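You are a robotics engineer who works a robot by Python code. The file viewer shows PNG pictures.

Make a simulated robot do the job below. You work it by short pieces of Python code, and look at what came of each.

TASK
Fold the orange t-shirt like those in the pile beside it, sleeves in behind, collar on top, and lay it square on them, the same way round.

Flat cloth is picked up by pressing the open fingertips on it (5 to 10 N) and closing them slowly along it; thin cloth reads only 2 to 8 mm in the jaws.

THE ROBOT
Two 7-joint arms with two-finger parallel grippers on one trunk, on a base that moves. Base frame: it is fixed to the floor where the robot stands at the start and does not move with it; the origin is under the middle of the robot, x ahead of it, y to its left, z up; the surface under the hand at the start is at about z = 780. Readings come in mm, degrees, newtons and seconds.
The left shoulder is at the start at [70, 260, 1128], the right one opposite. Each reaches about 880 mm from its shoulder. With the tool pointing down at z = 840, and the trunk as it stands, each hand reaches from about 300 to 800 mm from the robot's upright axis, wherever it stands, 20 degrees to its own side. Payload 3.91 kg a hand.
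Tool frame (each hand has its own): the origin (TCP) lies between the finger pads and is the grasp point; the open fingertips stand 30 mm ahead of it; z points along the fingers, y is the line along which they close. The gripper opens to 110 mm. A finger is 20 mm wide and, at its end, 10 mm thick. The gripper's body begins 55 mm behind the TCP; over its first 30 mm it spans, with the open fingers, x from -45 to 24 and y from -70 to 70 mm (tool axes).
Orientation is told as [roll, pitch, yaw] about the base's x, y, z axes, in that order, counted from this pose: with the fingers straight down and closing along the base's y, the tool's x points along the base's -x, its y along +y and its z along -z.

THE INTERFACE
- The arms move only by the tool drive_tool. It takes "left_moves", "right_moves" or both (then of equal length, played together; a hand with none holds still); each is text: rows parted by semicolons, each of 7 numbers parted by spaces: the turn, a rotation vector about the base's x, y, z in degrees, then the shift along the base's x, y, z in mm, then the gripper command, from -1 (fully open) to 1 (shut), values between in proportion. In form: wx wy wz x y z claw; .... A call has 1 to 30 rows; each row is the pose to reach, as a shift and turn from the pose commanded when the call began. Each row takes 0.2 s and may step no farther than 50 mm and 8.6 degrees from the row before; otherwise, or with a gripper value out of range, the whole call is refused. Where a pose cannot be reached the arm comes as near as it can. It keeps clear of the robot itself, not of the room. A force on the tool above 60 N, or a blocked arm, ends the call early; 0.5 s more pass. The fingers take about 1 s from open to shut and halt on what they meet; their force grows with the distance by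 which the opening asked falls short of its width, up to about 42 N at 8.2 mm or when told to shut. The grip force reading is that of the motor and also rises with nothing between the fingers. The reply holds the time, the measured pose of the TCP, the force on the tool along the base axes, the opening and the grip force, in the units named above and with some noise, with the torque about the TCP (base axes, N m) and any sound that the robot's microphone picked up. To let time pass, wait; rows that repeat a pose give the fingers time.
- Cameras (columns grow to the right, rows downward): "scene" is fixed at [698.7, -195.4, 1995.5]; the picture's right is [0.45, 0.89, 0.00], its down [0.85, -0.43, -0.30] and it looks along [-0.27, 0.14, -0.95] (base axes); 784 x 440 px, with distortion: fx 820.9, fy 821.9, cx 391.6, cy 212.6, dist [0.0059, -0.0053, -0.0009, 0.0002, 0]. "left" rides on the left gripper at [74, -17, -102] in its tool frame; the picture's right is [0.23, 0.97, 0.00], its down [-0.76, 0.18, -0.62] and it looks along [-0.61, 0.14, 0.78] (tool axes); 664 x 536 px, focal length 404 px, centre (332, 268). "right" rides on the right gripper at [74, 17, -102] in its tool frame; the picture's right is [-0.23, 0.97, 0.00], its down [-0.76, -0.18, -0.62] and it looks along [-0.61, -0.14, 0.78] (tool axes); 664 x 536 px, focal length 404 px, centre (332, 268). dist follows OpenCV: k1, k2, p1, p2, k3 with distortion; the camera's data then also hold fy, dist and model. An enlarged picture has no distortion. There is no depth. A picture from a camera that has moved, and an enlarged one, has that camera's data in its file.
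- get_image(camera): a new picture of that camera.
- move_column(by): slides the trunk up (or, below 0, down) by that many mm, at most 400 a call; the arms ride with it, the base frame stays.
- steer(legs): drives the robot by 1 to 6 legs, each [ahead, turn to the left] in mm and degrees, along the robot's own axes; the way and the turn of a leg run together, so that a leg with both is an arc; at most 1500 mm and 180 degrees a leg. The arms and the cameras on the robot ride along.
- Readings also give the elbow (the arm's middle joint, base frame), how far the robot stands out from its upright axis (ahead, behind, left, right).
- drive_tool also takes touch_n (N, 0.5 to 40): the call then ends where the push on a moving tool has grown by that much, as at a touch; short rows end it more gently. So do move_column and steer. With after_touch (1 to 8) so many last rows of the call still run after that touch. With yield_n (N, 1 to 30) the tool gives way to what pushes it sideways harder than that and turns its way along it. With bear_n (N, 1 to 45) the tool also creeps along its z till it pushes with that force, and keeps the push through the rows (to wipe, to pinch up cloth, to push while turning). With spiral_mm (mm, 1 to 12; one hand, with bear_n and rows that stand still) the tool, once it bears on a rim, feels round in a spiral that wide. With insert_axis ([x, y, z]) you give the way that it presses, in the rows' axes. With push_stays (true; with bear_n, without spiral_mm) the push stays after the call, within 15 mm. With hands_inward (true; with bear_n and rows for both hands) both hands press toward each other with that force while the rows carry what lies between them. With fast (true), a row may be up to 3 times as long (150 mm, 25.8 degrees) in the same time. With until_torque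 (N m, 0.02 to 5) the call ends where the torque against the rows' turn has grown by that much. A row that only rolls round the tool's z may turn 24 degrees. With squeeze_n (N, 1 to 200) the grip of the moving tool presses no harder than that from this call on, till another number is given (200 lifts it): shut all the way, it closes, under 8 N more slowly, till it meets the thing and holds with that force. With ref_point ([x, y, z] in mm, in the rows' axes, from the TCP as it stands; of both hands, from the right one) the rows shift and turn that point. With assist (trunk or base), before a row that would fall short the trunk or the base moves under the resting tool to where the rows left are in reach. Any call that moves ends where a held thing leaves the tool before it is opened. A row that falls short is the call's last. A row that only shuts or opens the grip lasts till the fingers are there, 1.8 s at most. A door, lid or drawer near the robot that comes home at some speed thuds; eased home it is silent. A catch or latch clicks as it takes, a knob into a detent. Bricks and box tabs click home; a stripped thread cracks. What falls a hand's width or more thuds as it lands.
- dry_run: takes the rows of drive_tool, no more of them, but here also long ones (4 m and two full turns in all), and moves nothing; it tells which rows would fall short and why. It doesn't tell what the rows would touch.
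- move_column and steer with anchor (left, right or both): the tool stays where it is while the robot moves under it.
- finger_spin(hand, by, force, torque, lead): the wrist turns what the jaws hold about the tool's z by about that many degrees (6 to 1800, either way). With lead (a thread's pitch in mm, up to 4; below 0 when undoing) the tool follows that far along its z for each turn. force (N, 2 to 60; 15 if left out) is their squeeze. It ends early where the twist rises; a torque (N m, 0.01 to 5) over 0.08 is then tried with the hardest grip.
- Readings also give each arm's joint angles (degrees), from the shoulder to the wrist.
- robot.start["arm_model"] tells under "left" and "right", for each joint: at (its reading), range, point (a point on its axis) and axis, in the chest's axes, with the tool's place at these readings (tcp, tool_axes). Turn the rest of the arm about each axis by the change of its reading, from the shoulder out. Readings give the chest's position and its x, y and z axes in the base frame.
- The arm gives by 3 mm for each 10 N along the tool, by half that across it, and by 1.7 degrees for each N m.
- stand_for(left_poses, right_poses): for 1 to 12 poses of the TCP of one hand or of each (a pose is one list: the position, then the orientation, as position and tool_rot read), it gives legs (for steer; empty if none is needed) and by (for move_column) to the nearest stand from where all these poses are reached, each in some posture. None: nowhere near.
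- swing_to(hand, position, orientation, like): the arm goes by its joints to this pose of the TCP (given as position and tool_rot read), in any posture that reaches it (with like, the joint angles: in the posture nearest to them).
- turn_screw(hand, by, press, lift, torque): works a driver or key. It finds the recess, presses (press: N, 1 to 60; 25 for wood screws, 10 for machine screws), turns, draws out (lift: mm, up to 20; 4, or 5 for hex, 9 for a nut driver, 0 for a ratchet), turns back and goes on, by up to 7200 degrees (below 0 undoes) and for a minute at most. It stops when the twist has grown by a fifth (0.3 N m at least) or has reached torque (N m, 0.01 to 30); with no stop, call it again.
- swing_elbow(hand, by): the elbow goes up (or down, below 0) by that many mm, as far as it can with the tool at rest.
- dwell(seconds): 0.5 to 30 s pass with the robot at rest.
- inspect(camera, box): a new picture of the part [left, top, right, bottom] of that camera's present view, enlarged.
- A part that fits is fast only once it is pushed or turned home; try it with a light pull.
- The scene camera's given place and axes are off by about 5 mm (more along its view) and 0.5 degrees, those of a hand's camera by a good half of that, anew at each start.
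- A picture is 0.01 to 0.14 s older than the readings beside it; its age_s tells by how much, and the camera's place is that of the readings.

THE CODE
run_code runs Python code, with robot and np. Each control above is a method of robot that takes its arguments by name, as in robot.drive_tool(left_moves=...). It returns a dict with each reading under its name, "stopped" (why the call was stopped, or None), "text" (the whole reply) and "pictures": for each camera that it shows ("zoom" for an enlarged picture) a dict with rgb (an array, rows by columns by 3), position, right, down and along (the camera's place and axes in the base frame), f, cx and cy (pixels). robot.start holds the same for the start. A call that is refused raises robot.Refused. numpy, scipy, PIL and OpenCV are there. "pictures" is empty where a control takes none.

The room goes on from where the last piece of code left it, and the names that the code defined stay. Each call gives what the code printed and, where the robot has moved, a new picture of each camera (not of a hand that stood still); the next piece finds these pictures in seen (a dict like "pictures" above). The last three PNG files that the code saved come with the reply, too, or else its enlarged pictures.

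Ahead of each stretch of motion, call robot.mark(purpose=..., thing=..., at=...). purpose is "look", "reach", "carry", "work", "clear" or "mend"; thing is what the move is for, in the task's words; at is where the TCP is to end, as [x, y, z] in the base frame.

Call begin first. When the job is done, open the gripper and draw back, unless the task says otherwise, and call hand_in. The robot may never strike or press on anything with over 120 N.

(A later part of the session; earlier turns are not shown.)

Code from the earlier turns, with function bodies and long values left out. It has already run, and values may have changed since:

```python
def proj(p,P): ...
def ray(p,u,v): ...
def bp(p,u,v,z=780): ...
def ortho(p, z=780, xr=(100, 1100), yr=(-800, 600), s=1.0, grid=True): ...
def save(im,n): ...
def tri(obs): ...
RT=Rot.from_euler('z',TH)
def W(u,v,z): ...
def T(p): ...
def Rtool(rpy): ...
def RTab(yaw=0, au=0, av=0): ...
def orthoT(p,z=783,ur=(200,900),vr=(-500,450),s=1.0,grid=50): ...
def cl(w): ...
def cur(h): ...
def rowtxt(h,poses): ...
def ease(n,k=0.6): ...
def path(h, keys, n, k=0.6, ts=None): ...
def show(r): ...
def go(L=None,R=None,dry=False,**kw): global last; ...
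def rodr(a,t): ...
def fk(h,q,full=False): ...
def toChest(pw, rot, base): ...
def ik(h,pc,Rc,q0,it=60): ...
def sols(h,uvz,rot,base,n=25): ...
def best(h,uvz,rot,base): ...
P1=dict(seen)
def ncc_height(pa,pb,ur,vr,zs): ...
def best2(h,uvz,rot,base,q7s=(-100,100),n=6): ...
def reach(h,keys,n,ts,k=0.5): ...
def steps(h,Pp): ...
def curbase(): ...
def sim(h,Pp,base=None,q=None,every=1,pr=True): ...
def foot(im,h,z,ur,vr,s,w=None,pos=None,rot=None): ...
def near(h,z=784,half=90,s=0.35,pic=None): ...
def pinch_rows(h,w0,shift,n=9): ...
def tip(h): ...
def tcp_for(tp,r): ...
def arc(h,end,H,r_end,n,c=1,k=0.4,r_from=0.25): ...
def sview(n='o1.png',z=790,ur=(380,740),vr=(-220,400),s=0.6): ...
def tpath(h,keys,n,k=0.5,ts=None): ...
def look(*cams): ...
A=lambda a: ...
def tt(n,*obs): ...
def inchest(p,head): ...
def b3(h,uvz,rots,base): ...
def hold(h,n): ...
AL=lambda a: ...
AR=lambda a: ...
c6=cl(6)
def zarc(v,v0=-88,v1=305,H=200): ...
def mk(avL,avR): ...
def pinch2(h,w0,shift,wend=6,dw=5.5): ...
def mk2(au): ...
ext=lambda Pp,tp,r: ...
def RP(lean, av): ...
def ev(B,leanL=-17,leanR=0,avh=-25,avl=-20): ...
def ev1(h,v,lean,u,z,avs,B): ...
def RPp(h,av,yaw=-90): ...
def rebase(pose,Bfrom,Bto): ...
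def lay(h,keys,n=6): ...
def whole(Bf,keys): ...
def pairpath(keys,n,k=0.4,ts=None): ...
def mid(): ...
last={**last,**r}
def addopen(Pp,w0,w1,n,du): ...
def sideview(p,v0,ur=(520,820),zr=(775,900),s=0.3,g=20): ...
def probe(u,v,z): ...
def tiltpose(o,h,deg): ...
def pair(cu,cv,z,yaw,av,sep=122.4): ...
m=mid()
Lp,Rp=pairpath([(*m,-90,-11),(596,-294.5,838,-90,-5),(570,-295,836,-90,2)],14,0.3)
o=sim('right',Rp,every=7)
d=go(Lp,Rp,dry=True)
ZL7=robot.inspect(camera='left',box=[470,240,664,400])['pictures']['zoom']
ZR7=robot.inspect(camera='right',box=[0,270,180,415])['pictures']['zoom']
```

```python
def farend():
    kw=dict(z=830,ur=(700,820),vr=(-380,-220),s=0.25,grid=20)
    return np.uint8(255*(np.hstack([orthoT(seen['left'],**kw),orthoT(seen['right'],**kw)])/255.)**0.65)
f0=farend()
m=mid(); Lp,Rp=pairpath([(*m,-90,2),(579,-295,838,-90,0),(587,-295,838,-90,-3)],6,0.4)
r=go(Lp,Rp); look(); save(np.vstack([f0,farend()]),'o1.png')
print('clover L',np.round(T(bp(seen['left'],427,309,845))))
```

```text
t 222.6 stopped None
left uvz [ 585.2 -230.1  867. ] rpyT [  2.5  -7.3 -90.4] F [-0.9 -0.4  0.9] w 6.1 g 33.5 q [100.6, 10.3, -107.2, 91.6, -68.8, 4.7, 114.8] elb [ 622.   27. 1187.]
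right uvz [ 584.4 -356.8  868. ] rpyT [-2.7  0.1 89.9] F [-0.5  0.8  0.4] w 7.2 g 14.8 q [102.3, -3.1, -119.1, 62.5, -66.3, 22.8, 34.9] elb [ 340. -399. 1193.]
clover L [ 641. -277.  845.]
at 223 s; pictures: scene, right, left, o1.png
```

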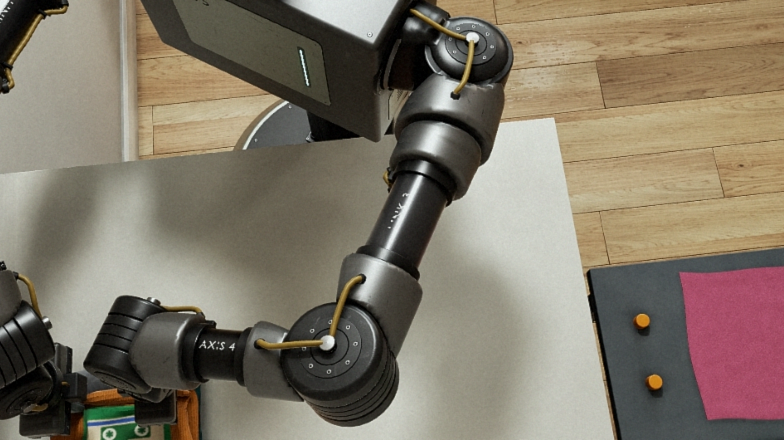

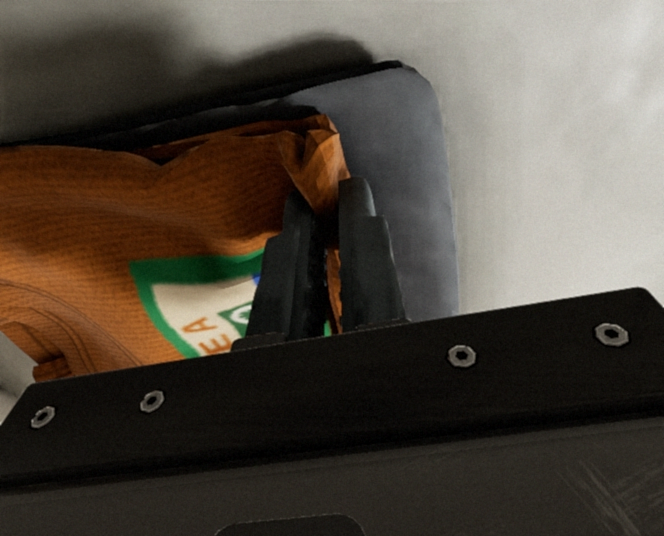

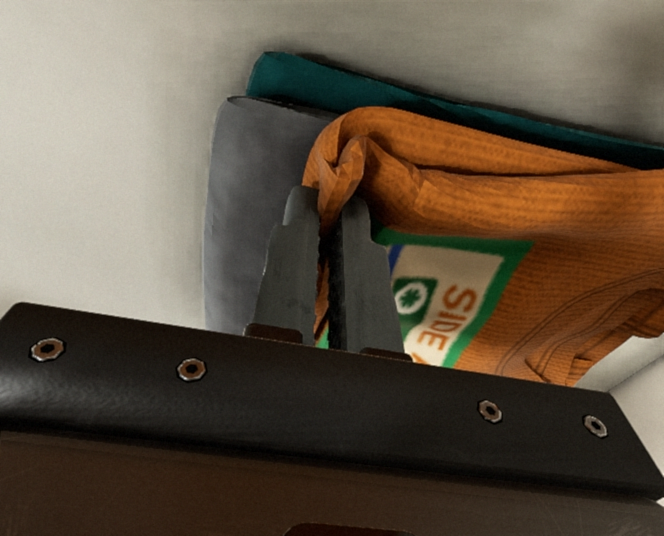

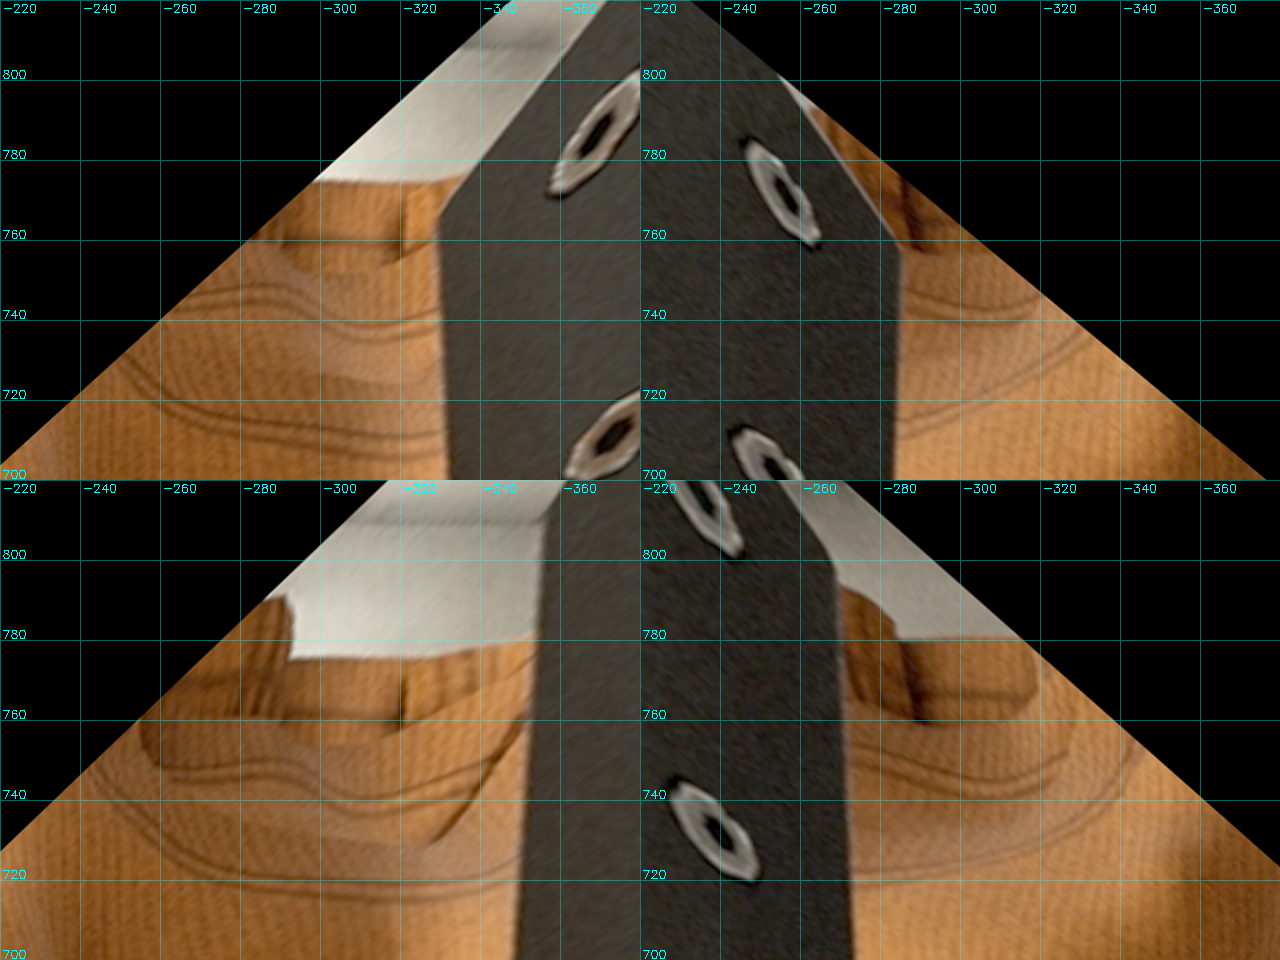

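```python
m=mid(); Lp,Rp=pairpath([(*m,-90,-3),(574,-295,837,-90,1),(564,-295,835,-90,3)],8,0.4)
Lp=addopen(Lp,7,42,4,-16); Rp=addopen(Rp,7,42,4,-16)
def addlift(Pp,d,n):
    p,r,c=Pp[-1]; return Pp+[(p+RT.apply(np.array(d)*t),r,c) for t in ease(n,0.5)]
Lp=addlift(Lp,[0,3,50],5); Rp=addlift(Rp,[0,0,50],5)
o=sim('right',Rp,every=5)
d=go(Lp,Rp,dry=True)
if 'every row' in d['text'] and min(x[2][1] for x in o)>-422:
    robot.mark(purpose='clear',thing='folded orange t-shirt on the pile',at=[float(x) for x in Rp[-1][0]])
    r=go(Lp,Rp); look()
    kw=dict(z=843,ur=(500,820),vr=(-440,-150),s=0.55,grid=20)
    save(np.hstack([orthoT(seen['left'],**kw),orthoT(seen['right'],**kw)]),'o1.png')
```

```text
right 0 0 [ 102.   -3. -119.   62.  -66.   23.   35.] [ 341. -399. 1192.]
right 5 0 [ 102.   -5. -121.   60.  -69.   27.   33.] [ 345. -390. 1192.]
right 10 0 [ 103.   -2. -119.   66.  -70.   25.   35.] [ 337. -404. 1195.]
right 15 0 [ 107.   -1. -118.   68.  -73.   28.   35.] [ 329. -405. 1224.]
right 16 0 [ 108.   -1. -118.   68.  -73.   29.   35.] [ 328. -404. 1229.]
every row is in reach
t 226.5 stopped None
left uvz [ 549.1 -227.5  914.6] rpyT [ -2.6  -6.7 -89.4] F [-0.4 -0.1  0.2] w 42.3 g 0.1 q [106.0, 10.3, -105.2, 96.3, -68.7, 13.1, 121.0] elb [ 616.   31. 1224.]
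right uvz [ 549.8 -356.6  914.9] rpyT [ 2.9 -0.2 90.2] F [ 0.2 -0.  -0.5] w 42.0 g 0.1 q [108.3, -1.3, -118.7, 68.5, -71.7, 29.3, 35.6] elb [ 328. -405. 1232.]
at 227 s; pictures: scene, right, left, o1.png
```

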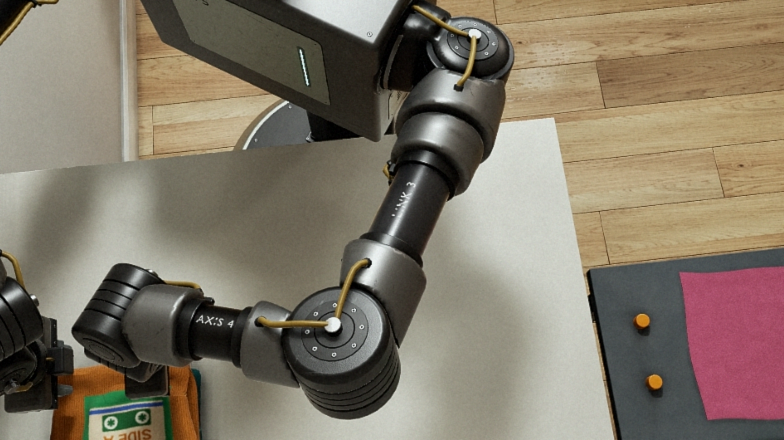

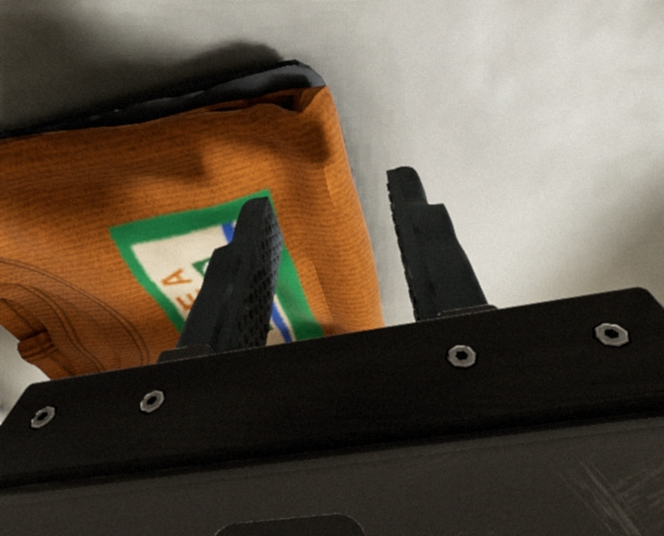

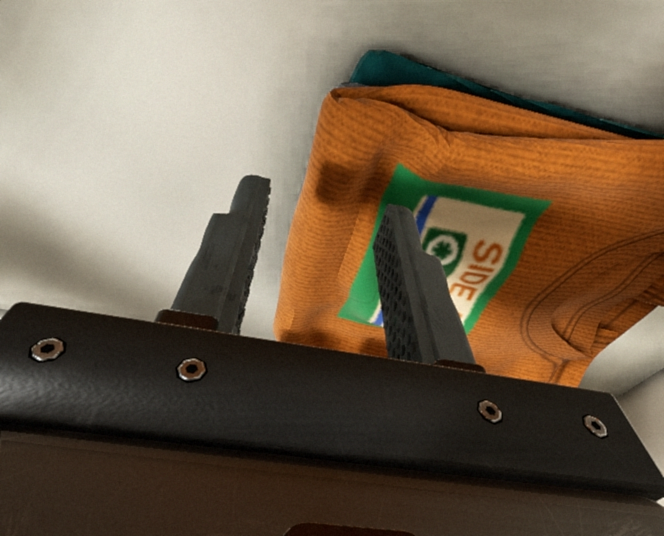

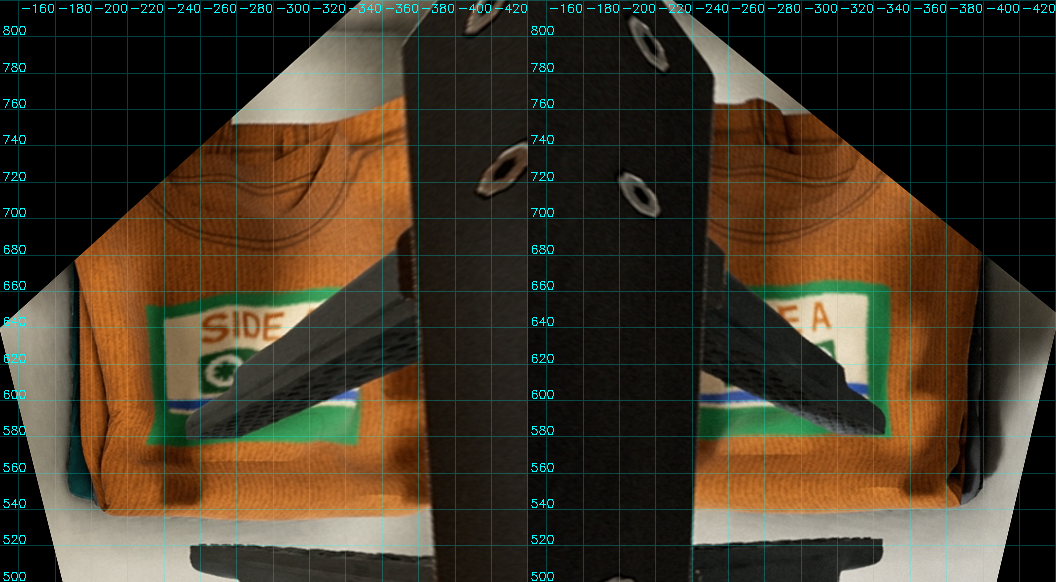

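```python
G0={'left':RTab(360,0,-7),'right':RTab(180,0,0)}
pp=pair(700,-294,915,-90,-20,140)
Lp=path('left',[(pp['left'][0],pp['left'][1],c6)],12,0.5); Rp=path('right',[(pp['right'][0],pp['right'][1],c6)],12,0.5)
o=sim('right',Rp,every=5)
d=go(Lp,Rp,dry=True)
if 'every row' in d['text'] and min(x[2][1] for x in o)>-422:
    robot.mark(purpose='reach',thing='shoulders of the folded orange t-shirt',at=[float(x) for x in W(705,-364,868)])
    r=go(Lp,Rp); look()
    kw=dict(z=840,ur=(520,820),vr=(-430,-160),s=0.45,grid=20)
    save(np.uint8(255*(np.hstack([orthoT(seen['left'],**kw),orthoT(seen['right'],**kw)])/255.)**0.7),'o1.png')
```

```text
right 0 0 [ 108.   -2. -119.   67.  -71.   29.   35.] [ 329. -403. 1232.]
right 5 0 [ 107.   -5. -119.   58.  -65.   26.   33.] [ 339. -386. 1226.]
right 10 0 [ 105.   -9. -121.   46.  -57.   25.   31.] [ 352. -364. 1211.]
right 11 0 [ 105.   -9. -121.   44.  -56.   25.   30.] [ 354. -361. 1208.]
every row is in reach
t 229.7 stopped None
left uvz [ 690.  -220.7  943.2] rpyT [ 20.1  -6.6 -92.3] F [0.2 0.5 0.5] w 6.1 g 0.0 q [111.2, 10.4, -115.1, 86.0, -69.8, 1.1, 107.0] elb [ 610.   39. 1253.]
right uvz [ 690.1 -363.5  942.9] rpyT [-19.8  -0.2  89.7] F [-0.1 -0.3 -0.3] w 6.1 g 0.1 q [104.6, -9.5, -120.1, 43.1, -57.1, 25.2, 29.6] elb [ 355. -359. 1206.]
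at 230 s; pictures: scene, right, left, o1.png
```

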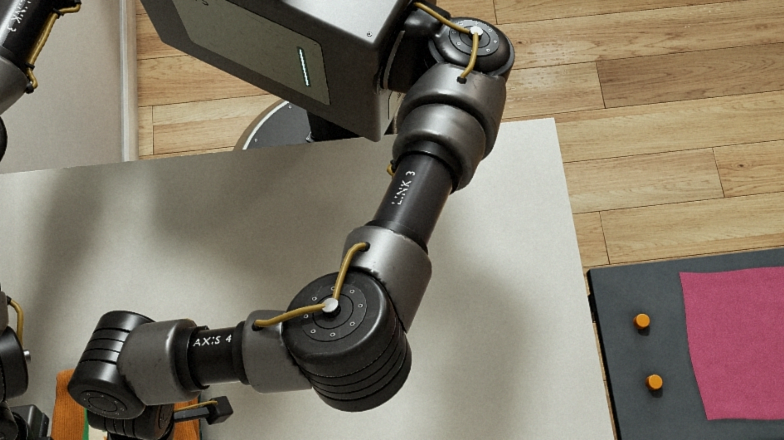

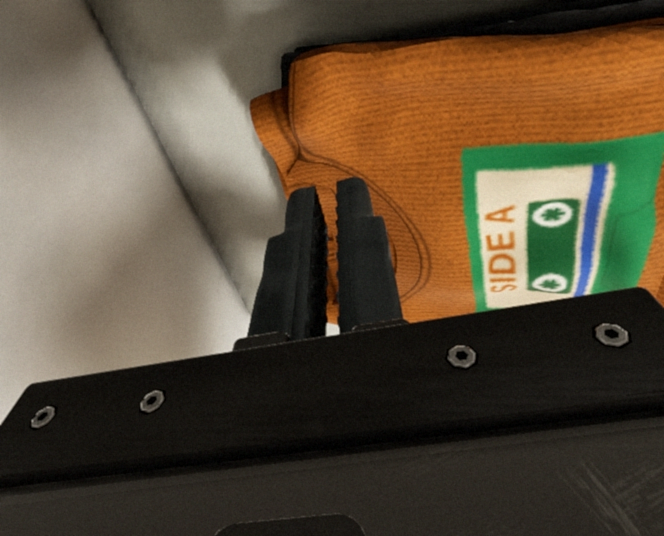

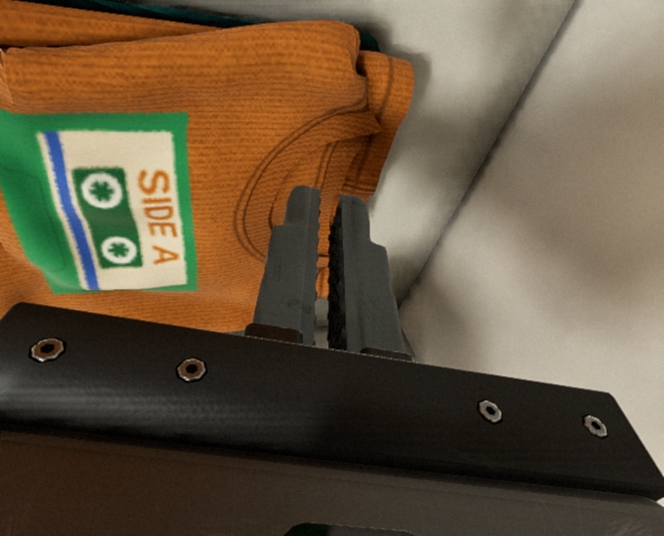

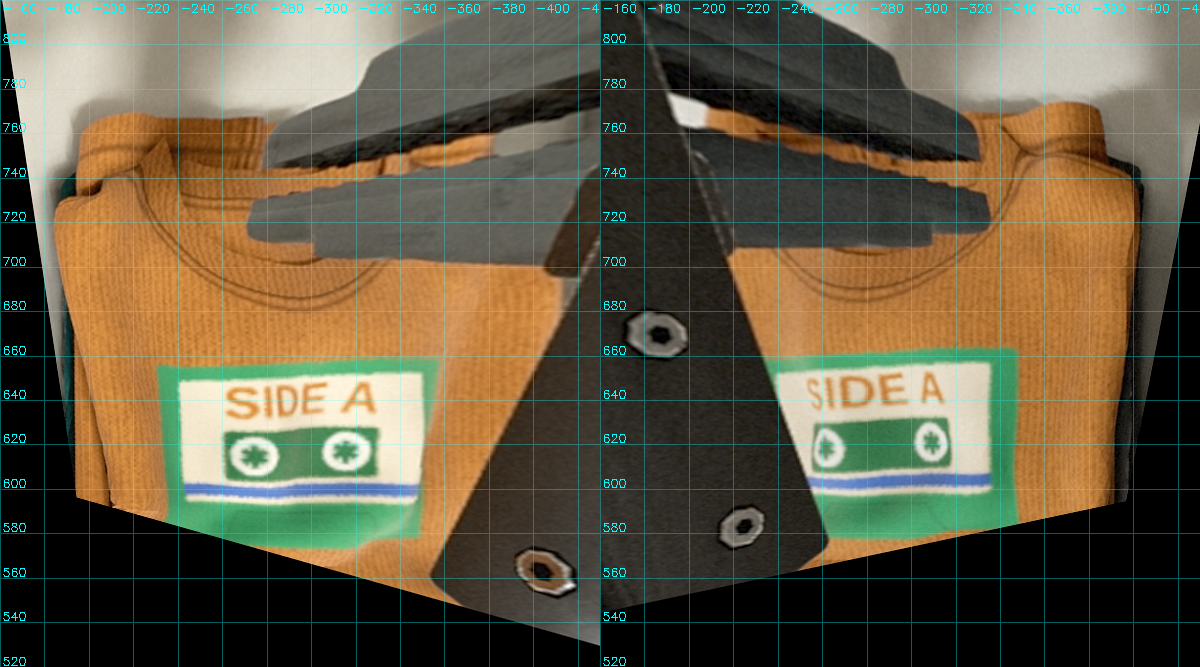

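```python
F0={h:np.array(last[h+'_force']) for h in ('left','right')}
def two(uL,uR,z,av=-20):
    a=pair(uL,-294,z,-90,av,144)['left']; b=pair(uR,-294,z,-90,av,144)['right']; return (a[0],a[1],c6),(b[0],b[1],c6)
a,b=two(708,716,860); a2,b2=two(710,718,835)
Lp=path('left',[a,a2],9,0.6); Rp=path('right',[b,b2],9,0.6)
robot.mark(purpose='mend',thing='top half of the folded orange t-shirt',at=[float(x) for x in W(733,-366,864)])
r=go(Lp,Rp); print({h:np.round(T(np.array(last[h+'_force'])-F0[h]),1) for h in F0},tip('left'),tip('right'))
look(); kw=dict(z=835,ur=(640,810),vr=(-430,-160),s=0.45,grid=20)
def top(): return np.uint8(255*(np.hstack([orthoT(seen['left'],**kw),orthoT(seen['right'],**kw)])/255.)**0.7)
t0_=top(); save(t0_,'o1.png')
```

```text
t 232.0 stopped None
left uvz [ 699.6 -218.1  863.6] rpyT [ 20.2  -6.6 -92.4] F [0.3 0.6 1.9] w 6.1 g 0.1 q [103.6, 10.2, -119.1, 83.6, -63.9, -5.0, 105.8] elb [ 621.   30. 1201.]
right uvz [ 707.1 -366.2  863.7] rpyT [-20.2   0.4  90.2] F [ 0.  -0.4  1.8] w 6.1 g 0.0 q [94.8, -15.0, -127.3, 30.0, -50.9, 27.6, 26.9] elb [ 371. -331. 1138.]
{'left': array([0.1, 0.1, 1.4]), 'right': array([ 0.2, -0.2,  2.1])} [ 709.84709679 -221.72404109  835.63179771] [ 717.50258312 -366.34312136  835.54589543]
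at 232 s; pictures: scene, right, left, o1.png
```

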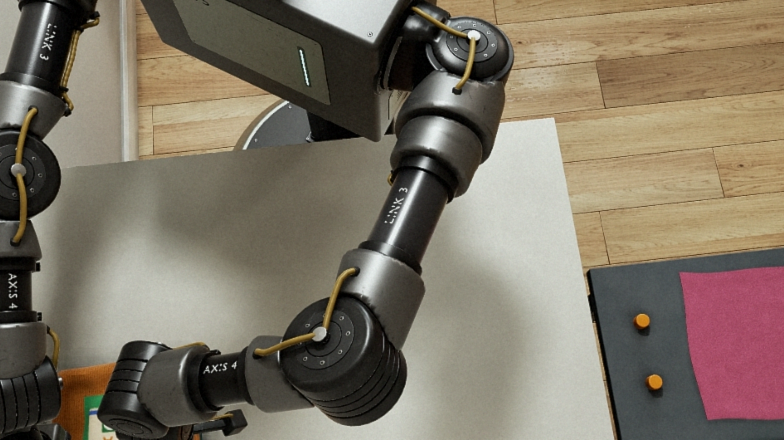

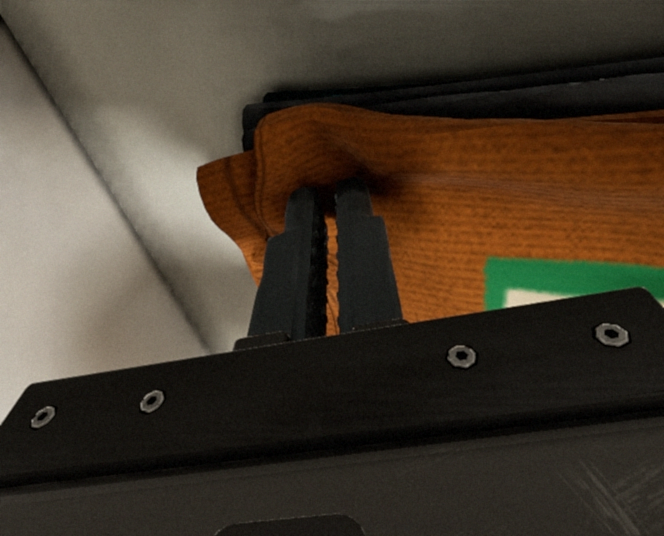

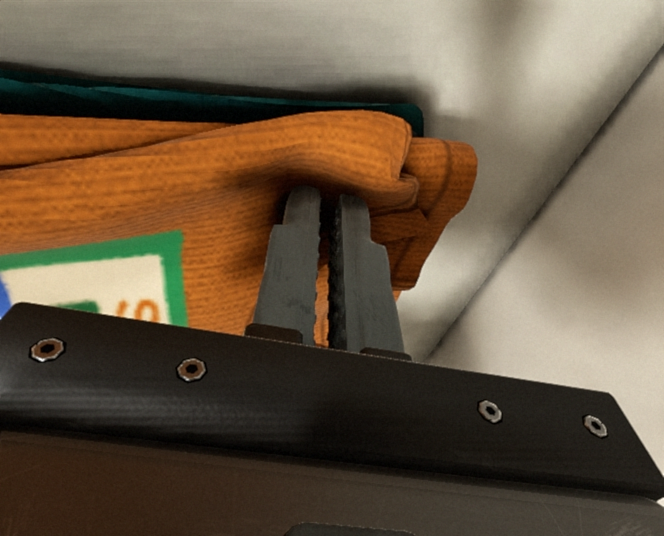

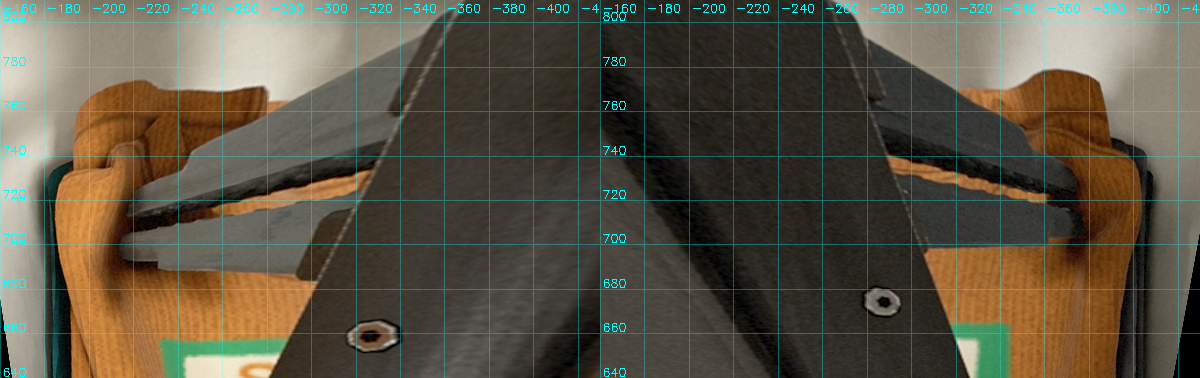

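```python
a,b=two(722,730,837.2,-22)
Lp=path('left',[a],5,0.4); Rp=path('right',[b],5,0.4)
d=go(Lp,Rp,dry=True)
if 'every row' in d['text']:
    r=go(Lp,Rp); look(); t1_=top(); save(np.vstack([t0_,t1_]),'o1.png')
```

```text
every row is in reach
t 233.6 stopped None
left uvz [ 711.3 -218.   864.2] rpyT [ 21.8  -6.6 -93. ] F [-0.5  0.5  1.4] w 6.4 g 0.4 q [103.6, 10.4, -119.6, 82.6, -63.3, -6.0, 104.0] elb [ 622.   31. 1200.]
right uvz [ 718.7 -366.   864.9] rpyT [-21.9  -0.1  89.9] F [-0.7 -0.1  0.4] w 6.1 g 0.9 q [94.0, -16.8, -130.9, 26.2, -47.5, 30.8, 29.1] elb [ 374. -321. 1131.]
at 234 s; pictures: scene, right, left, o1.png
```

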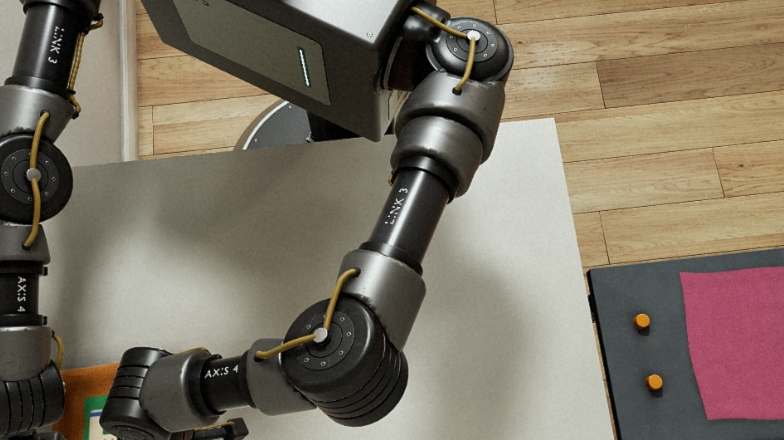

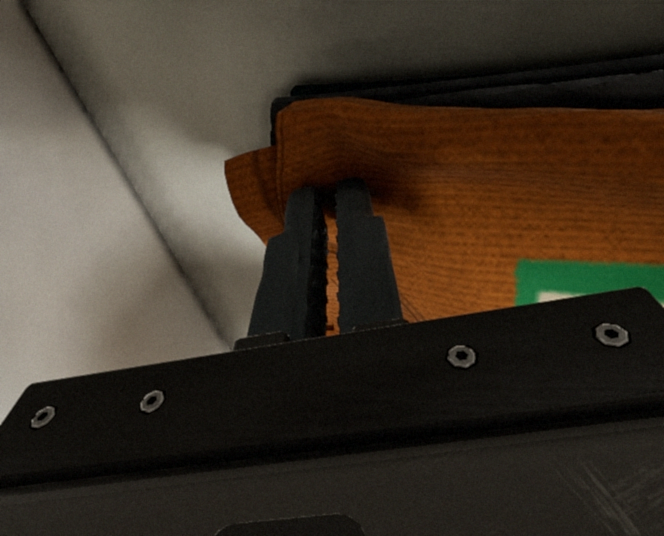

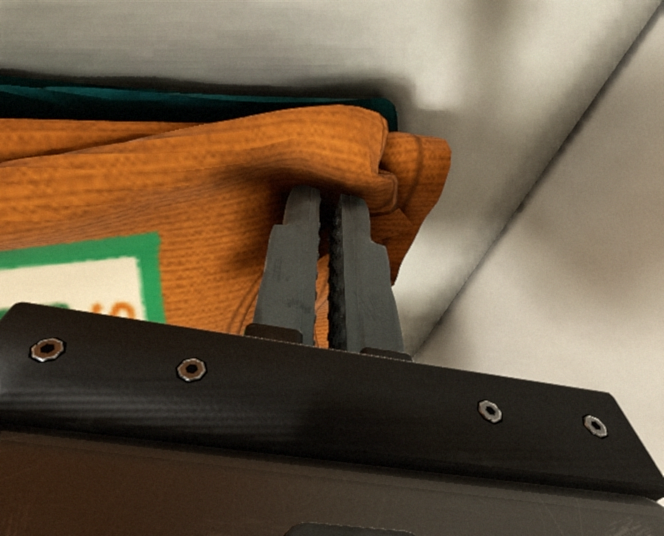

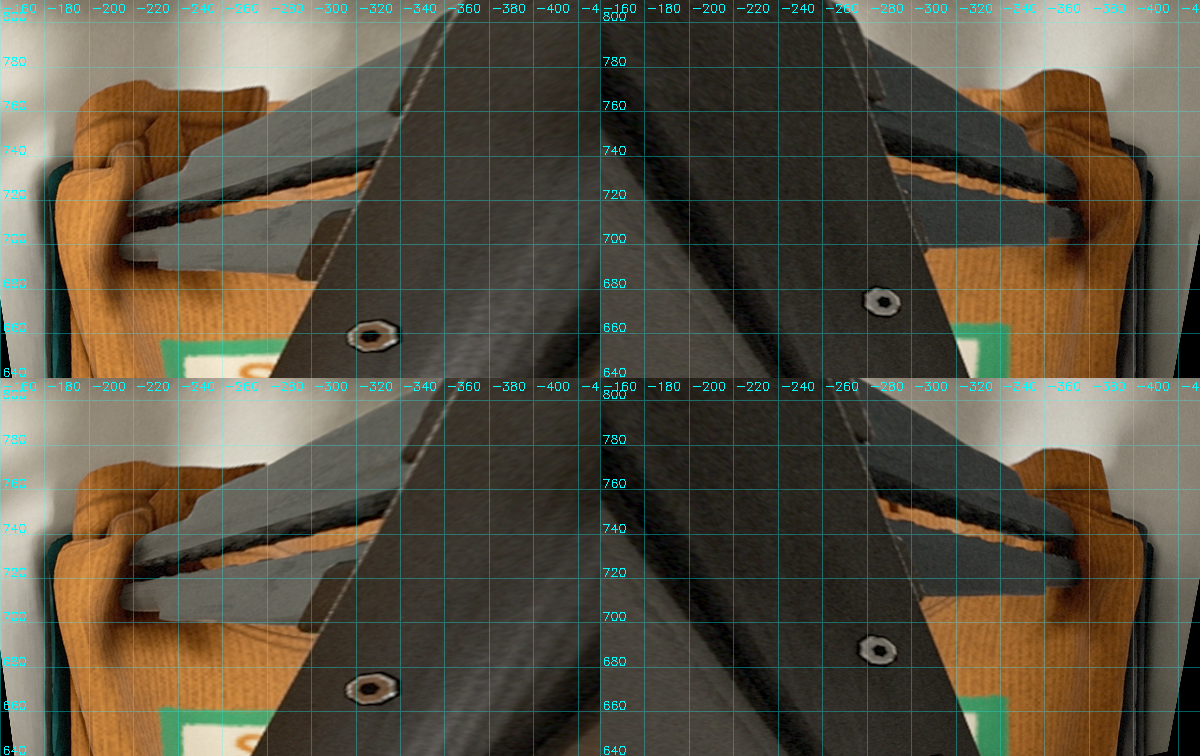

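```python
a0,b0=two(722,730,833.5,-22); a,b=two(735,742,833.5,-25)
Lp=path('left',[a0,a],8,0.2,[0,0.3,1]); Rp=path('right',[b0,b],8,0.2,[0,0.3,1])
d=go(Lp,Rp,dry=True)
if 'every row' in d['text']:
    r=go(Lp,Rp); look(); t2_=top(); save(np.vstack([t1_,t2_]),'o1.png')
```

```text
every row is in reach
t 236.0 stopped None
left uvz [ 720.7 -218.7  862.6] rpyT [ 25.4  -6.3 -92.9] F [-1.3  0.3  3.3] w 6.4 g 0.6 q [103.1, 9.5, -120.7, 81.8, -63.5, -9.3, 104.4] elb [ 620.   26. 1197.]
right uvz [ 728.1 -366.4  862.1] rpyT [-25.   -0.1  89.9] F [-2.1  0.4  3.7] w 6.4 g 0.7 q [92.8, -16.3, -129.1, 25.7, -45.4, 27.7, 28.6] elb [ 374. -323. 1125.]
at 236 s; pictures: scene, right, left, o1.png
```

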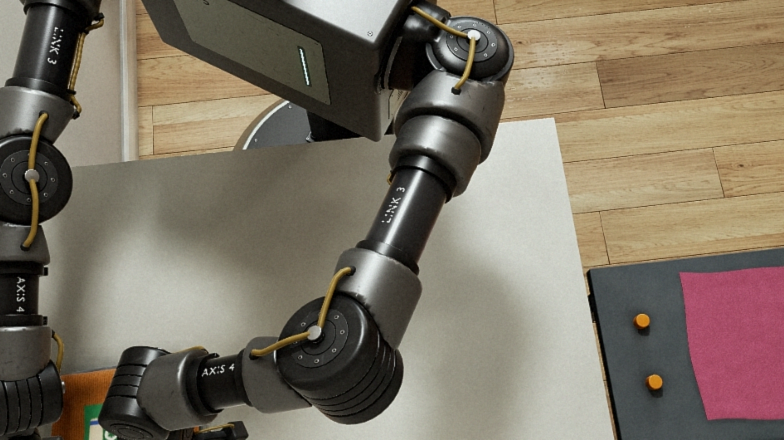

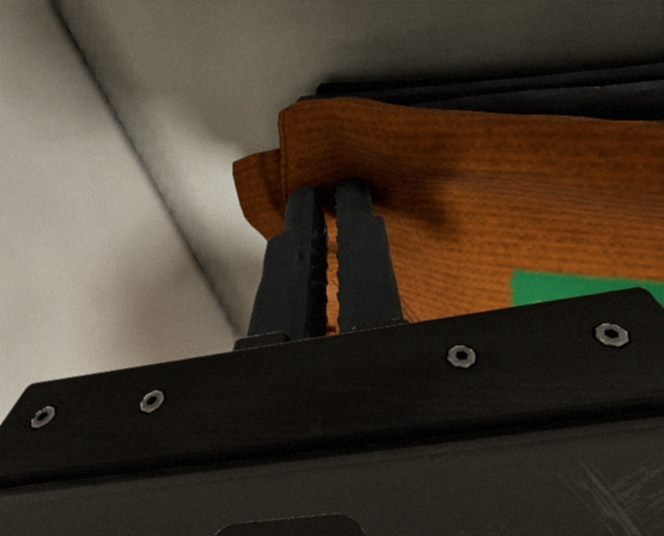

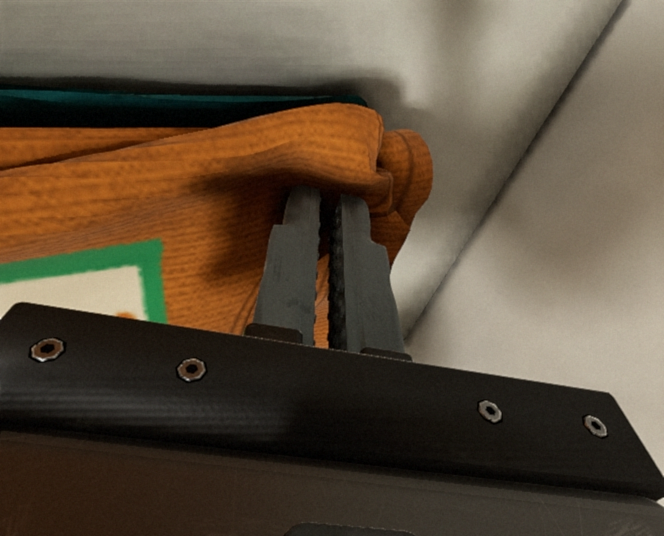

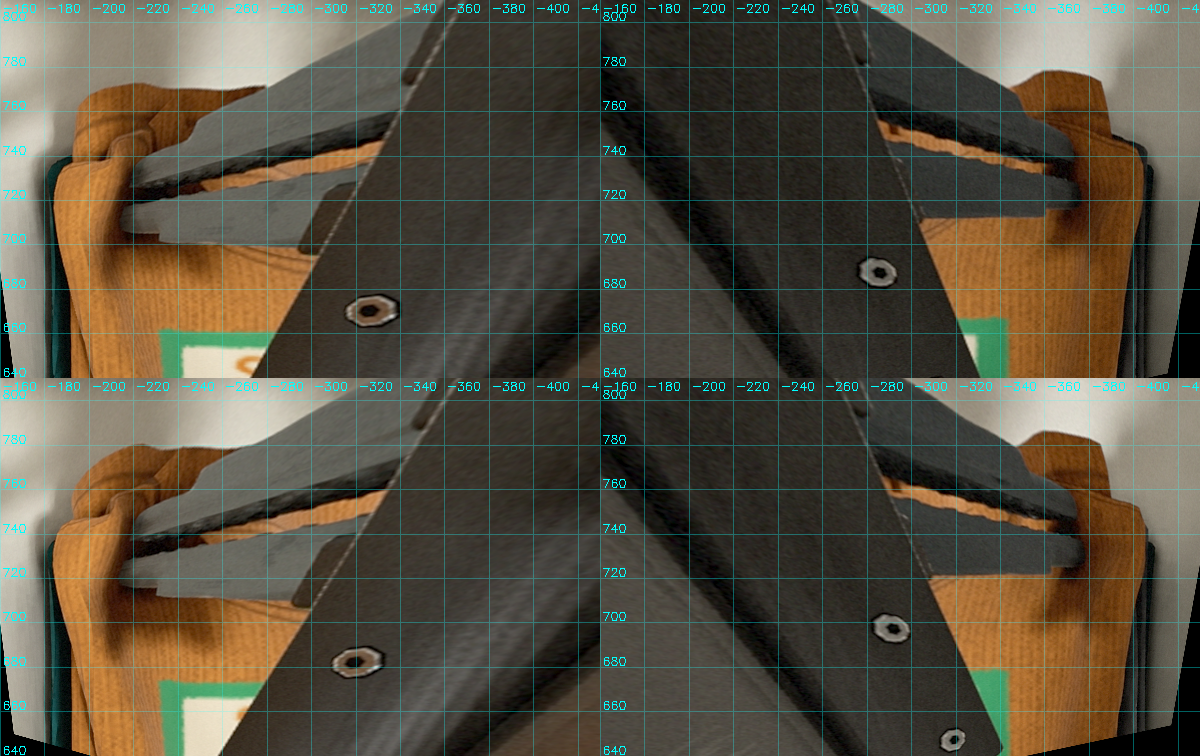

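```python
pL,rL=cur('left'); pR,rR=cur('right')
Lp=path('left',[(pL+RT.apply([-4,2,40]),rL,c6),(W(650,-190,1075),RTab(270,0,-8),-1)],16,0.5,[0,0.3,1])
Rp=path('right',[(pR+RT.apply([-4,0,40]),rR,c6),(W(645,-352,1070),RTab(90,0,-12),-1)],16,0.5,[0,0.3,1])
o=sim('right',Rp,every=5)
d=go(Lp,Rp,dry=True)
if 'every row' in d['text'] and min(x[2][1] for x in o)>-422:
    robot.mark(purpose='clear',thing='folded orange t-shirt on the pile',at=[float(x) for x in Rp[-1][0]])
    r=go(Lp,Rp); look()
    kw=dict(z=840,ur=(510,820),vr=(-430,-160),s=0.5,grid=20)
    save(np.uint8(255*(np.hstack([orthoT(seen['left'],**kw),orthoT(seen['right'],**kw)])/255.)**0.75),'o1.png')
```

```text
right 0 0 [  93.  -16. -129.   26.  -46.   28.   29.] [ 372. -323. 1128.]
right 5 0 [  99.  -15. -126.   31.  -50.   28.   28.] [ 368. -332. 1162.]
right 10 0 [ 109.  -15. -128.   33.  -60.   40.   27.] [ 359. -320. 1225.]
right 15 0 [ 119.  -14. -128.   39.  -69.   48.   25.] [ 338. -317. 1285.]
every row is in reach
t 239.7 stopped None
left uvz [ 652.  -189.6 1072.3] rpyT [  8.2  -0.1 -90. ] F [0.3 0.4 0.3] w 109.6 g 0.2 q [129.3, 7.2, -121.6, 81.8, -73.0, 34.0, 102.8] elb [ 554.   51. 1354.]
right uvz [ 646.3 -351.2 1069. ] rpyT [-11.9   0.2  90.1] F [0.3 0.  0. ] w 109.9 g 0.0 q [118.7, -14.1, -127.2, 38.9, -70.0, 47.3, 24.4] elb [ 340. -317. 1284.]
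at 240 s; pictures: scene, right, left, o1.png
```

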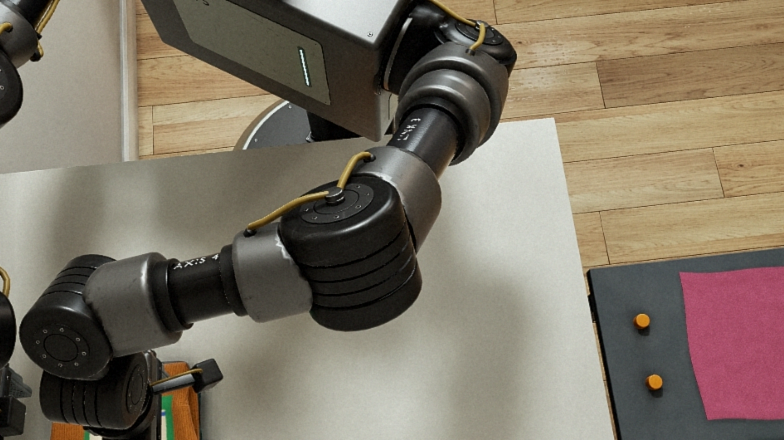

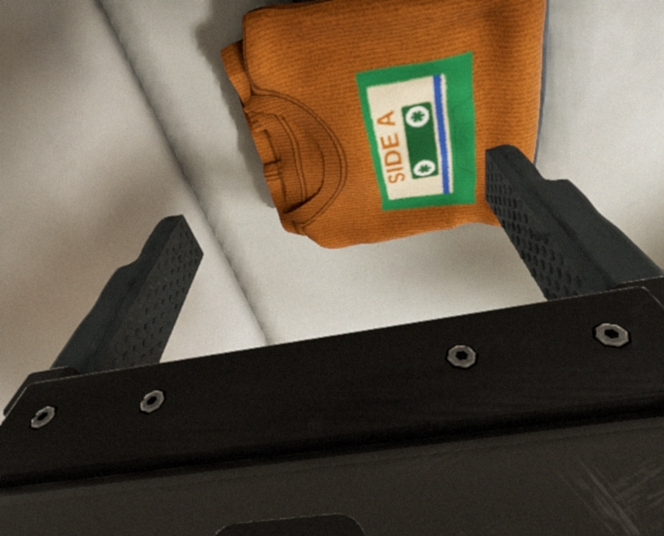

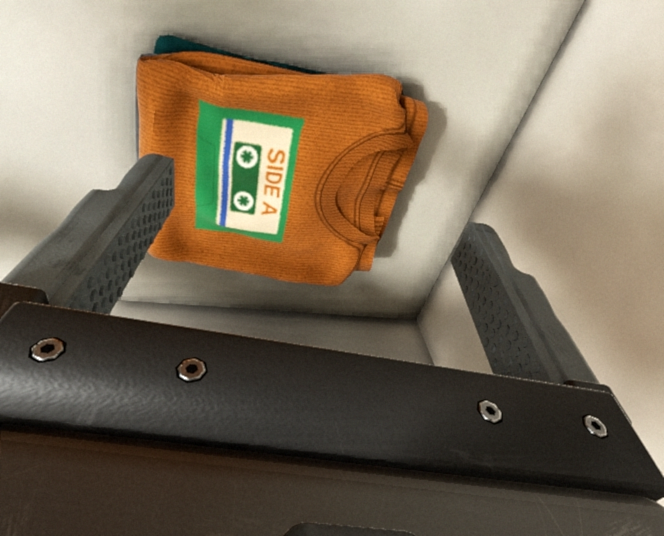

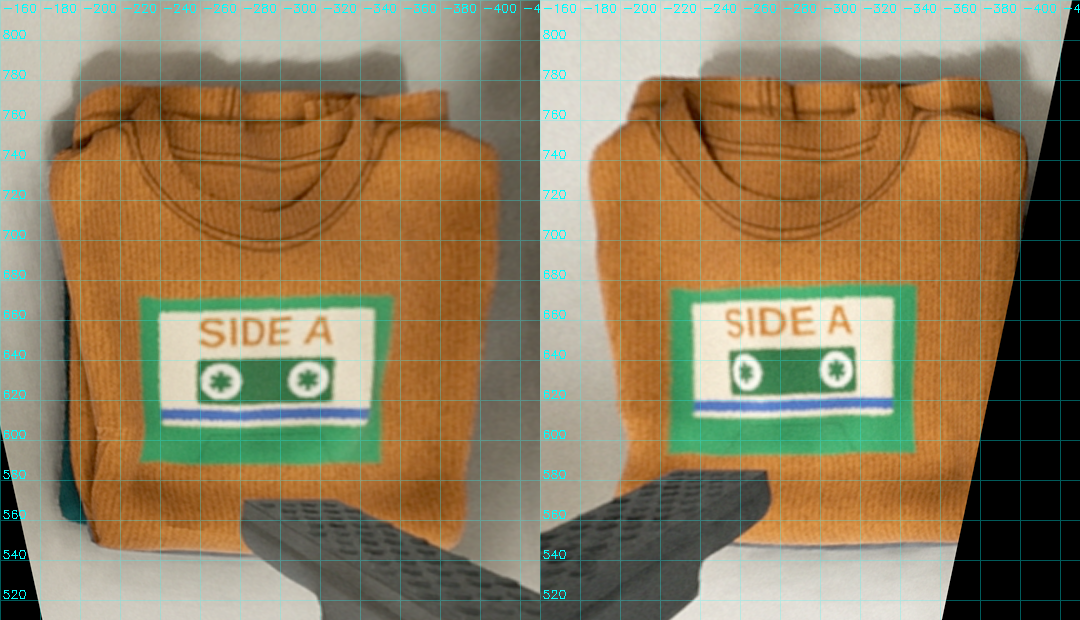

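```python
Lc,Rc=seen['left'],seen['right']
tt('clover L',(Lc,247,157),(Rc,424,168)); tt('clover R',(Lc,243,201),(Rc,418,117))
tt('neck front',(Lc,317,190),(Rc,346,158)); tt('hem right corner',(Lc,371,270),(Rc,221,51))
print('teal corner now',np.round(T(bp(Lc,158,36,795))))
Z=robot.inspect(camera='left',box=[120,20,450,300])['pictures']['zoom']; save(np.uint8(255*(Z['rgb']/255.)**0.8),'z1.png')
kw=dict(z=800,ur=(520,660),vr=(-300,-160),s=0.3,grid=20)
save(np.hstack([orthoT(P1['scene'],**kw),orthoT(seen['scene'],**kw)]),'o1.png')
```

```text
clover L [ 631.4 -267.   848.1] [array([2.3, 0.5]), array([ 2.3, -0.2])]
clover R [ 632.2 -309.9  847.6] [array([2.2, 0.4]), array([ 2.5, -0.3])]
neck front [ 694.6 -286.5  851.9] [array([1.4, 0.4]), array([ 1.5, -0.3])]
hem right corner [ 778.1 -382.6  839.8] [array([1. , 0.4]), array([ 1.5, -0.4])]
teal corner now [ 553. -202.  795.]
at 240 s; pictures: z1.png, o1.png
```

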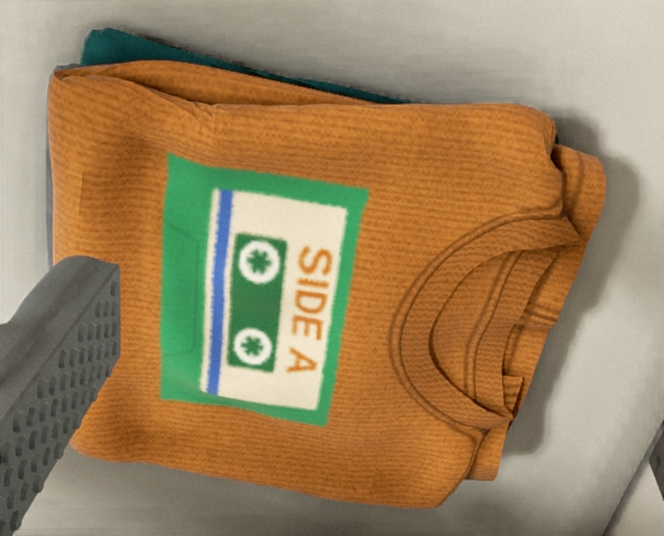

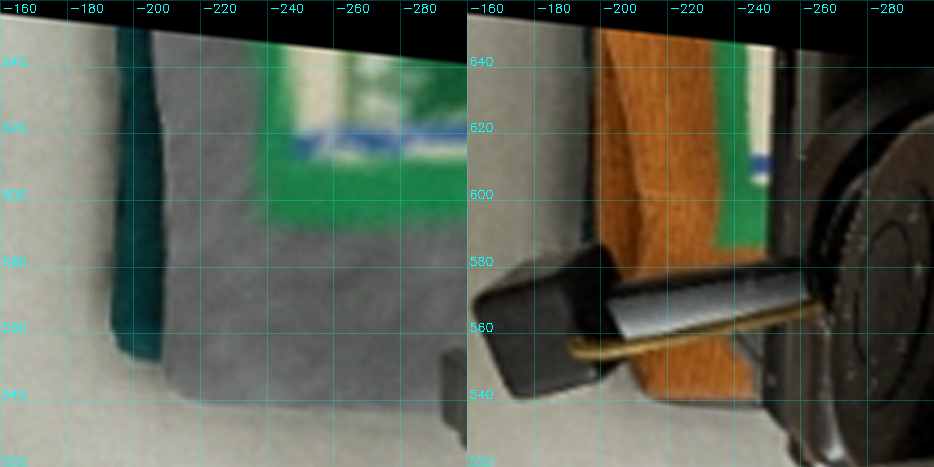

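Request:
hand_in()

```text
Handed in.
```

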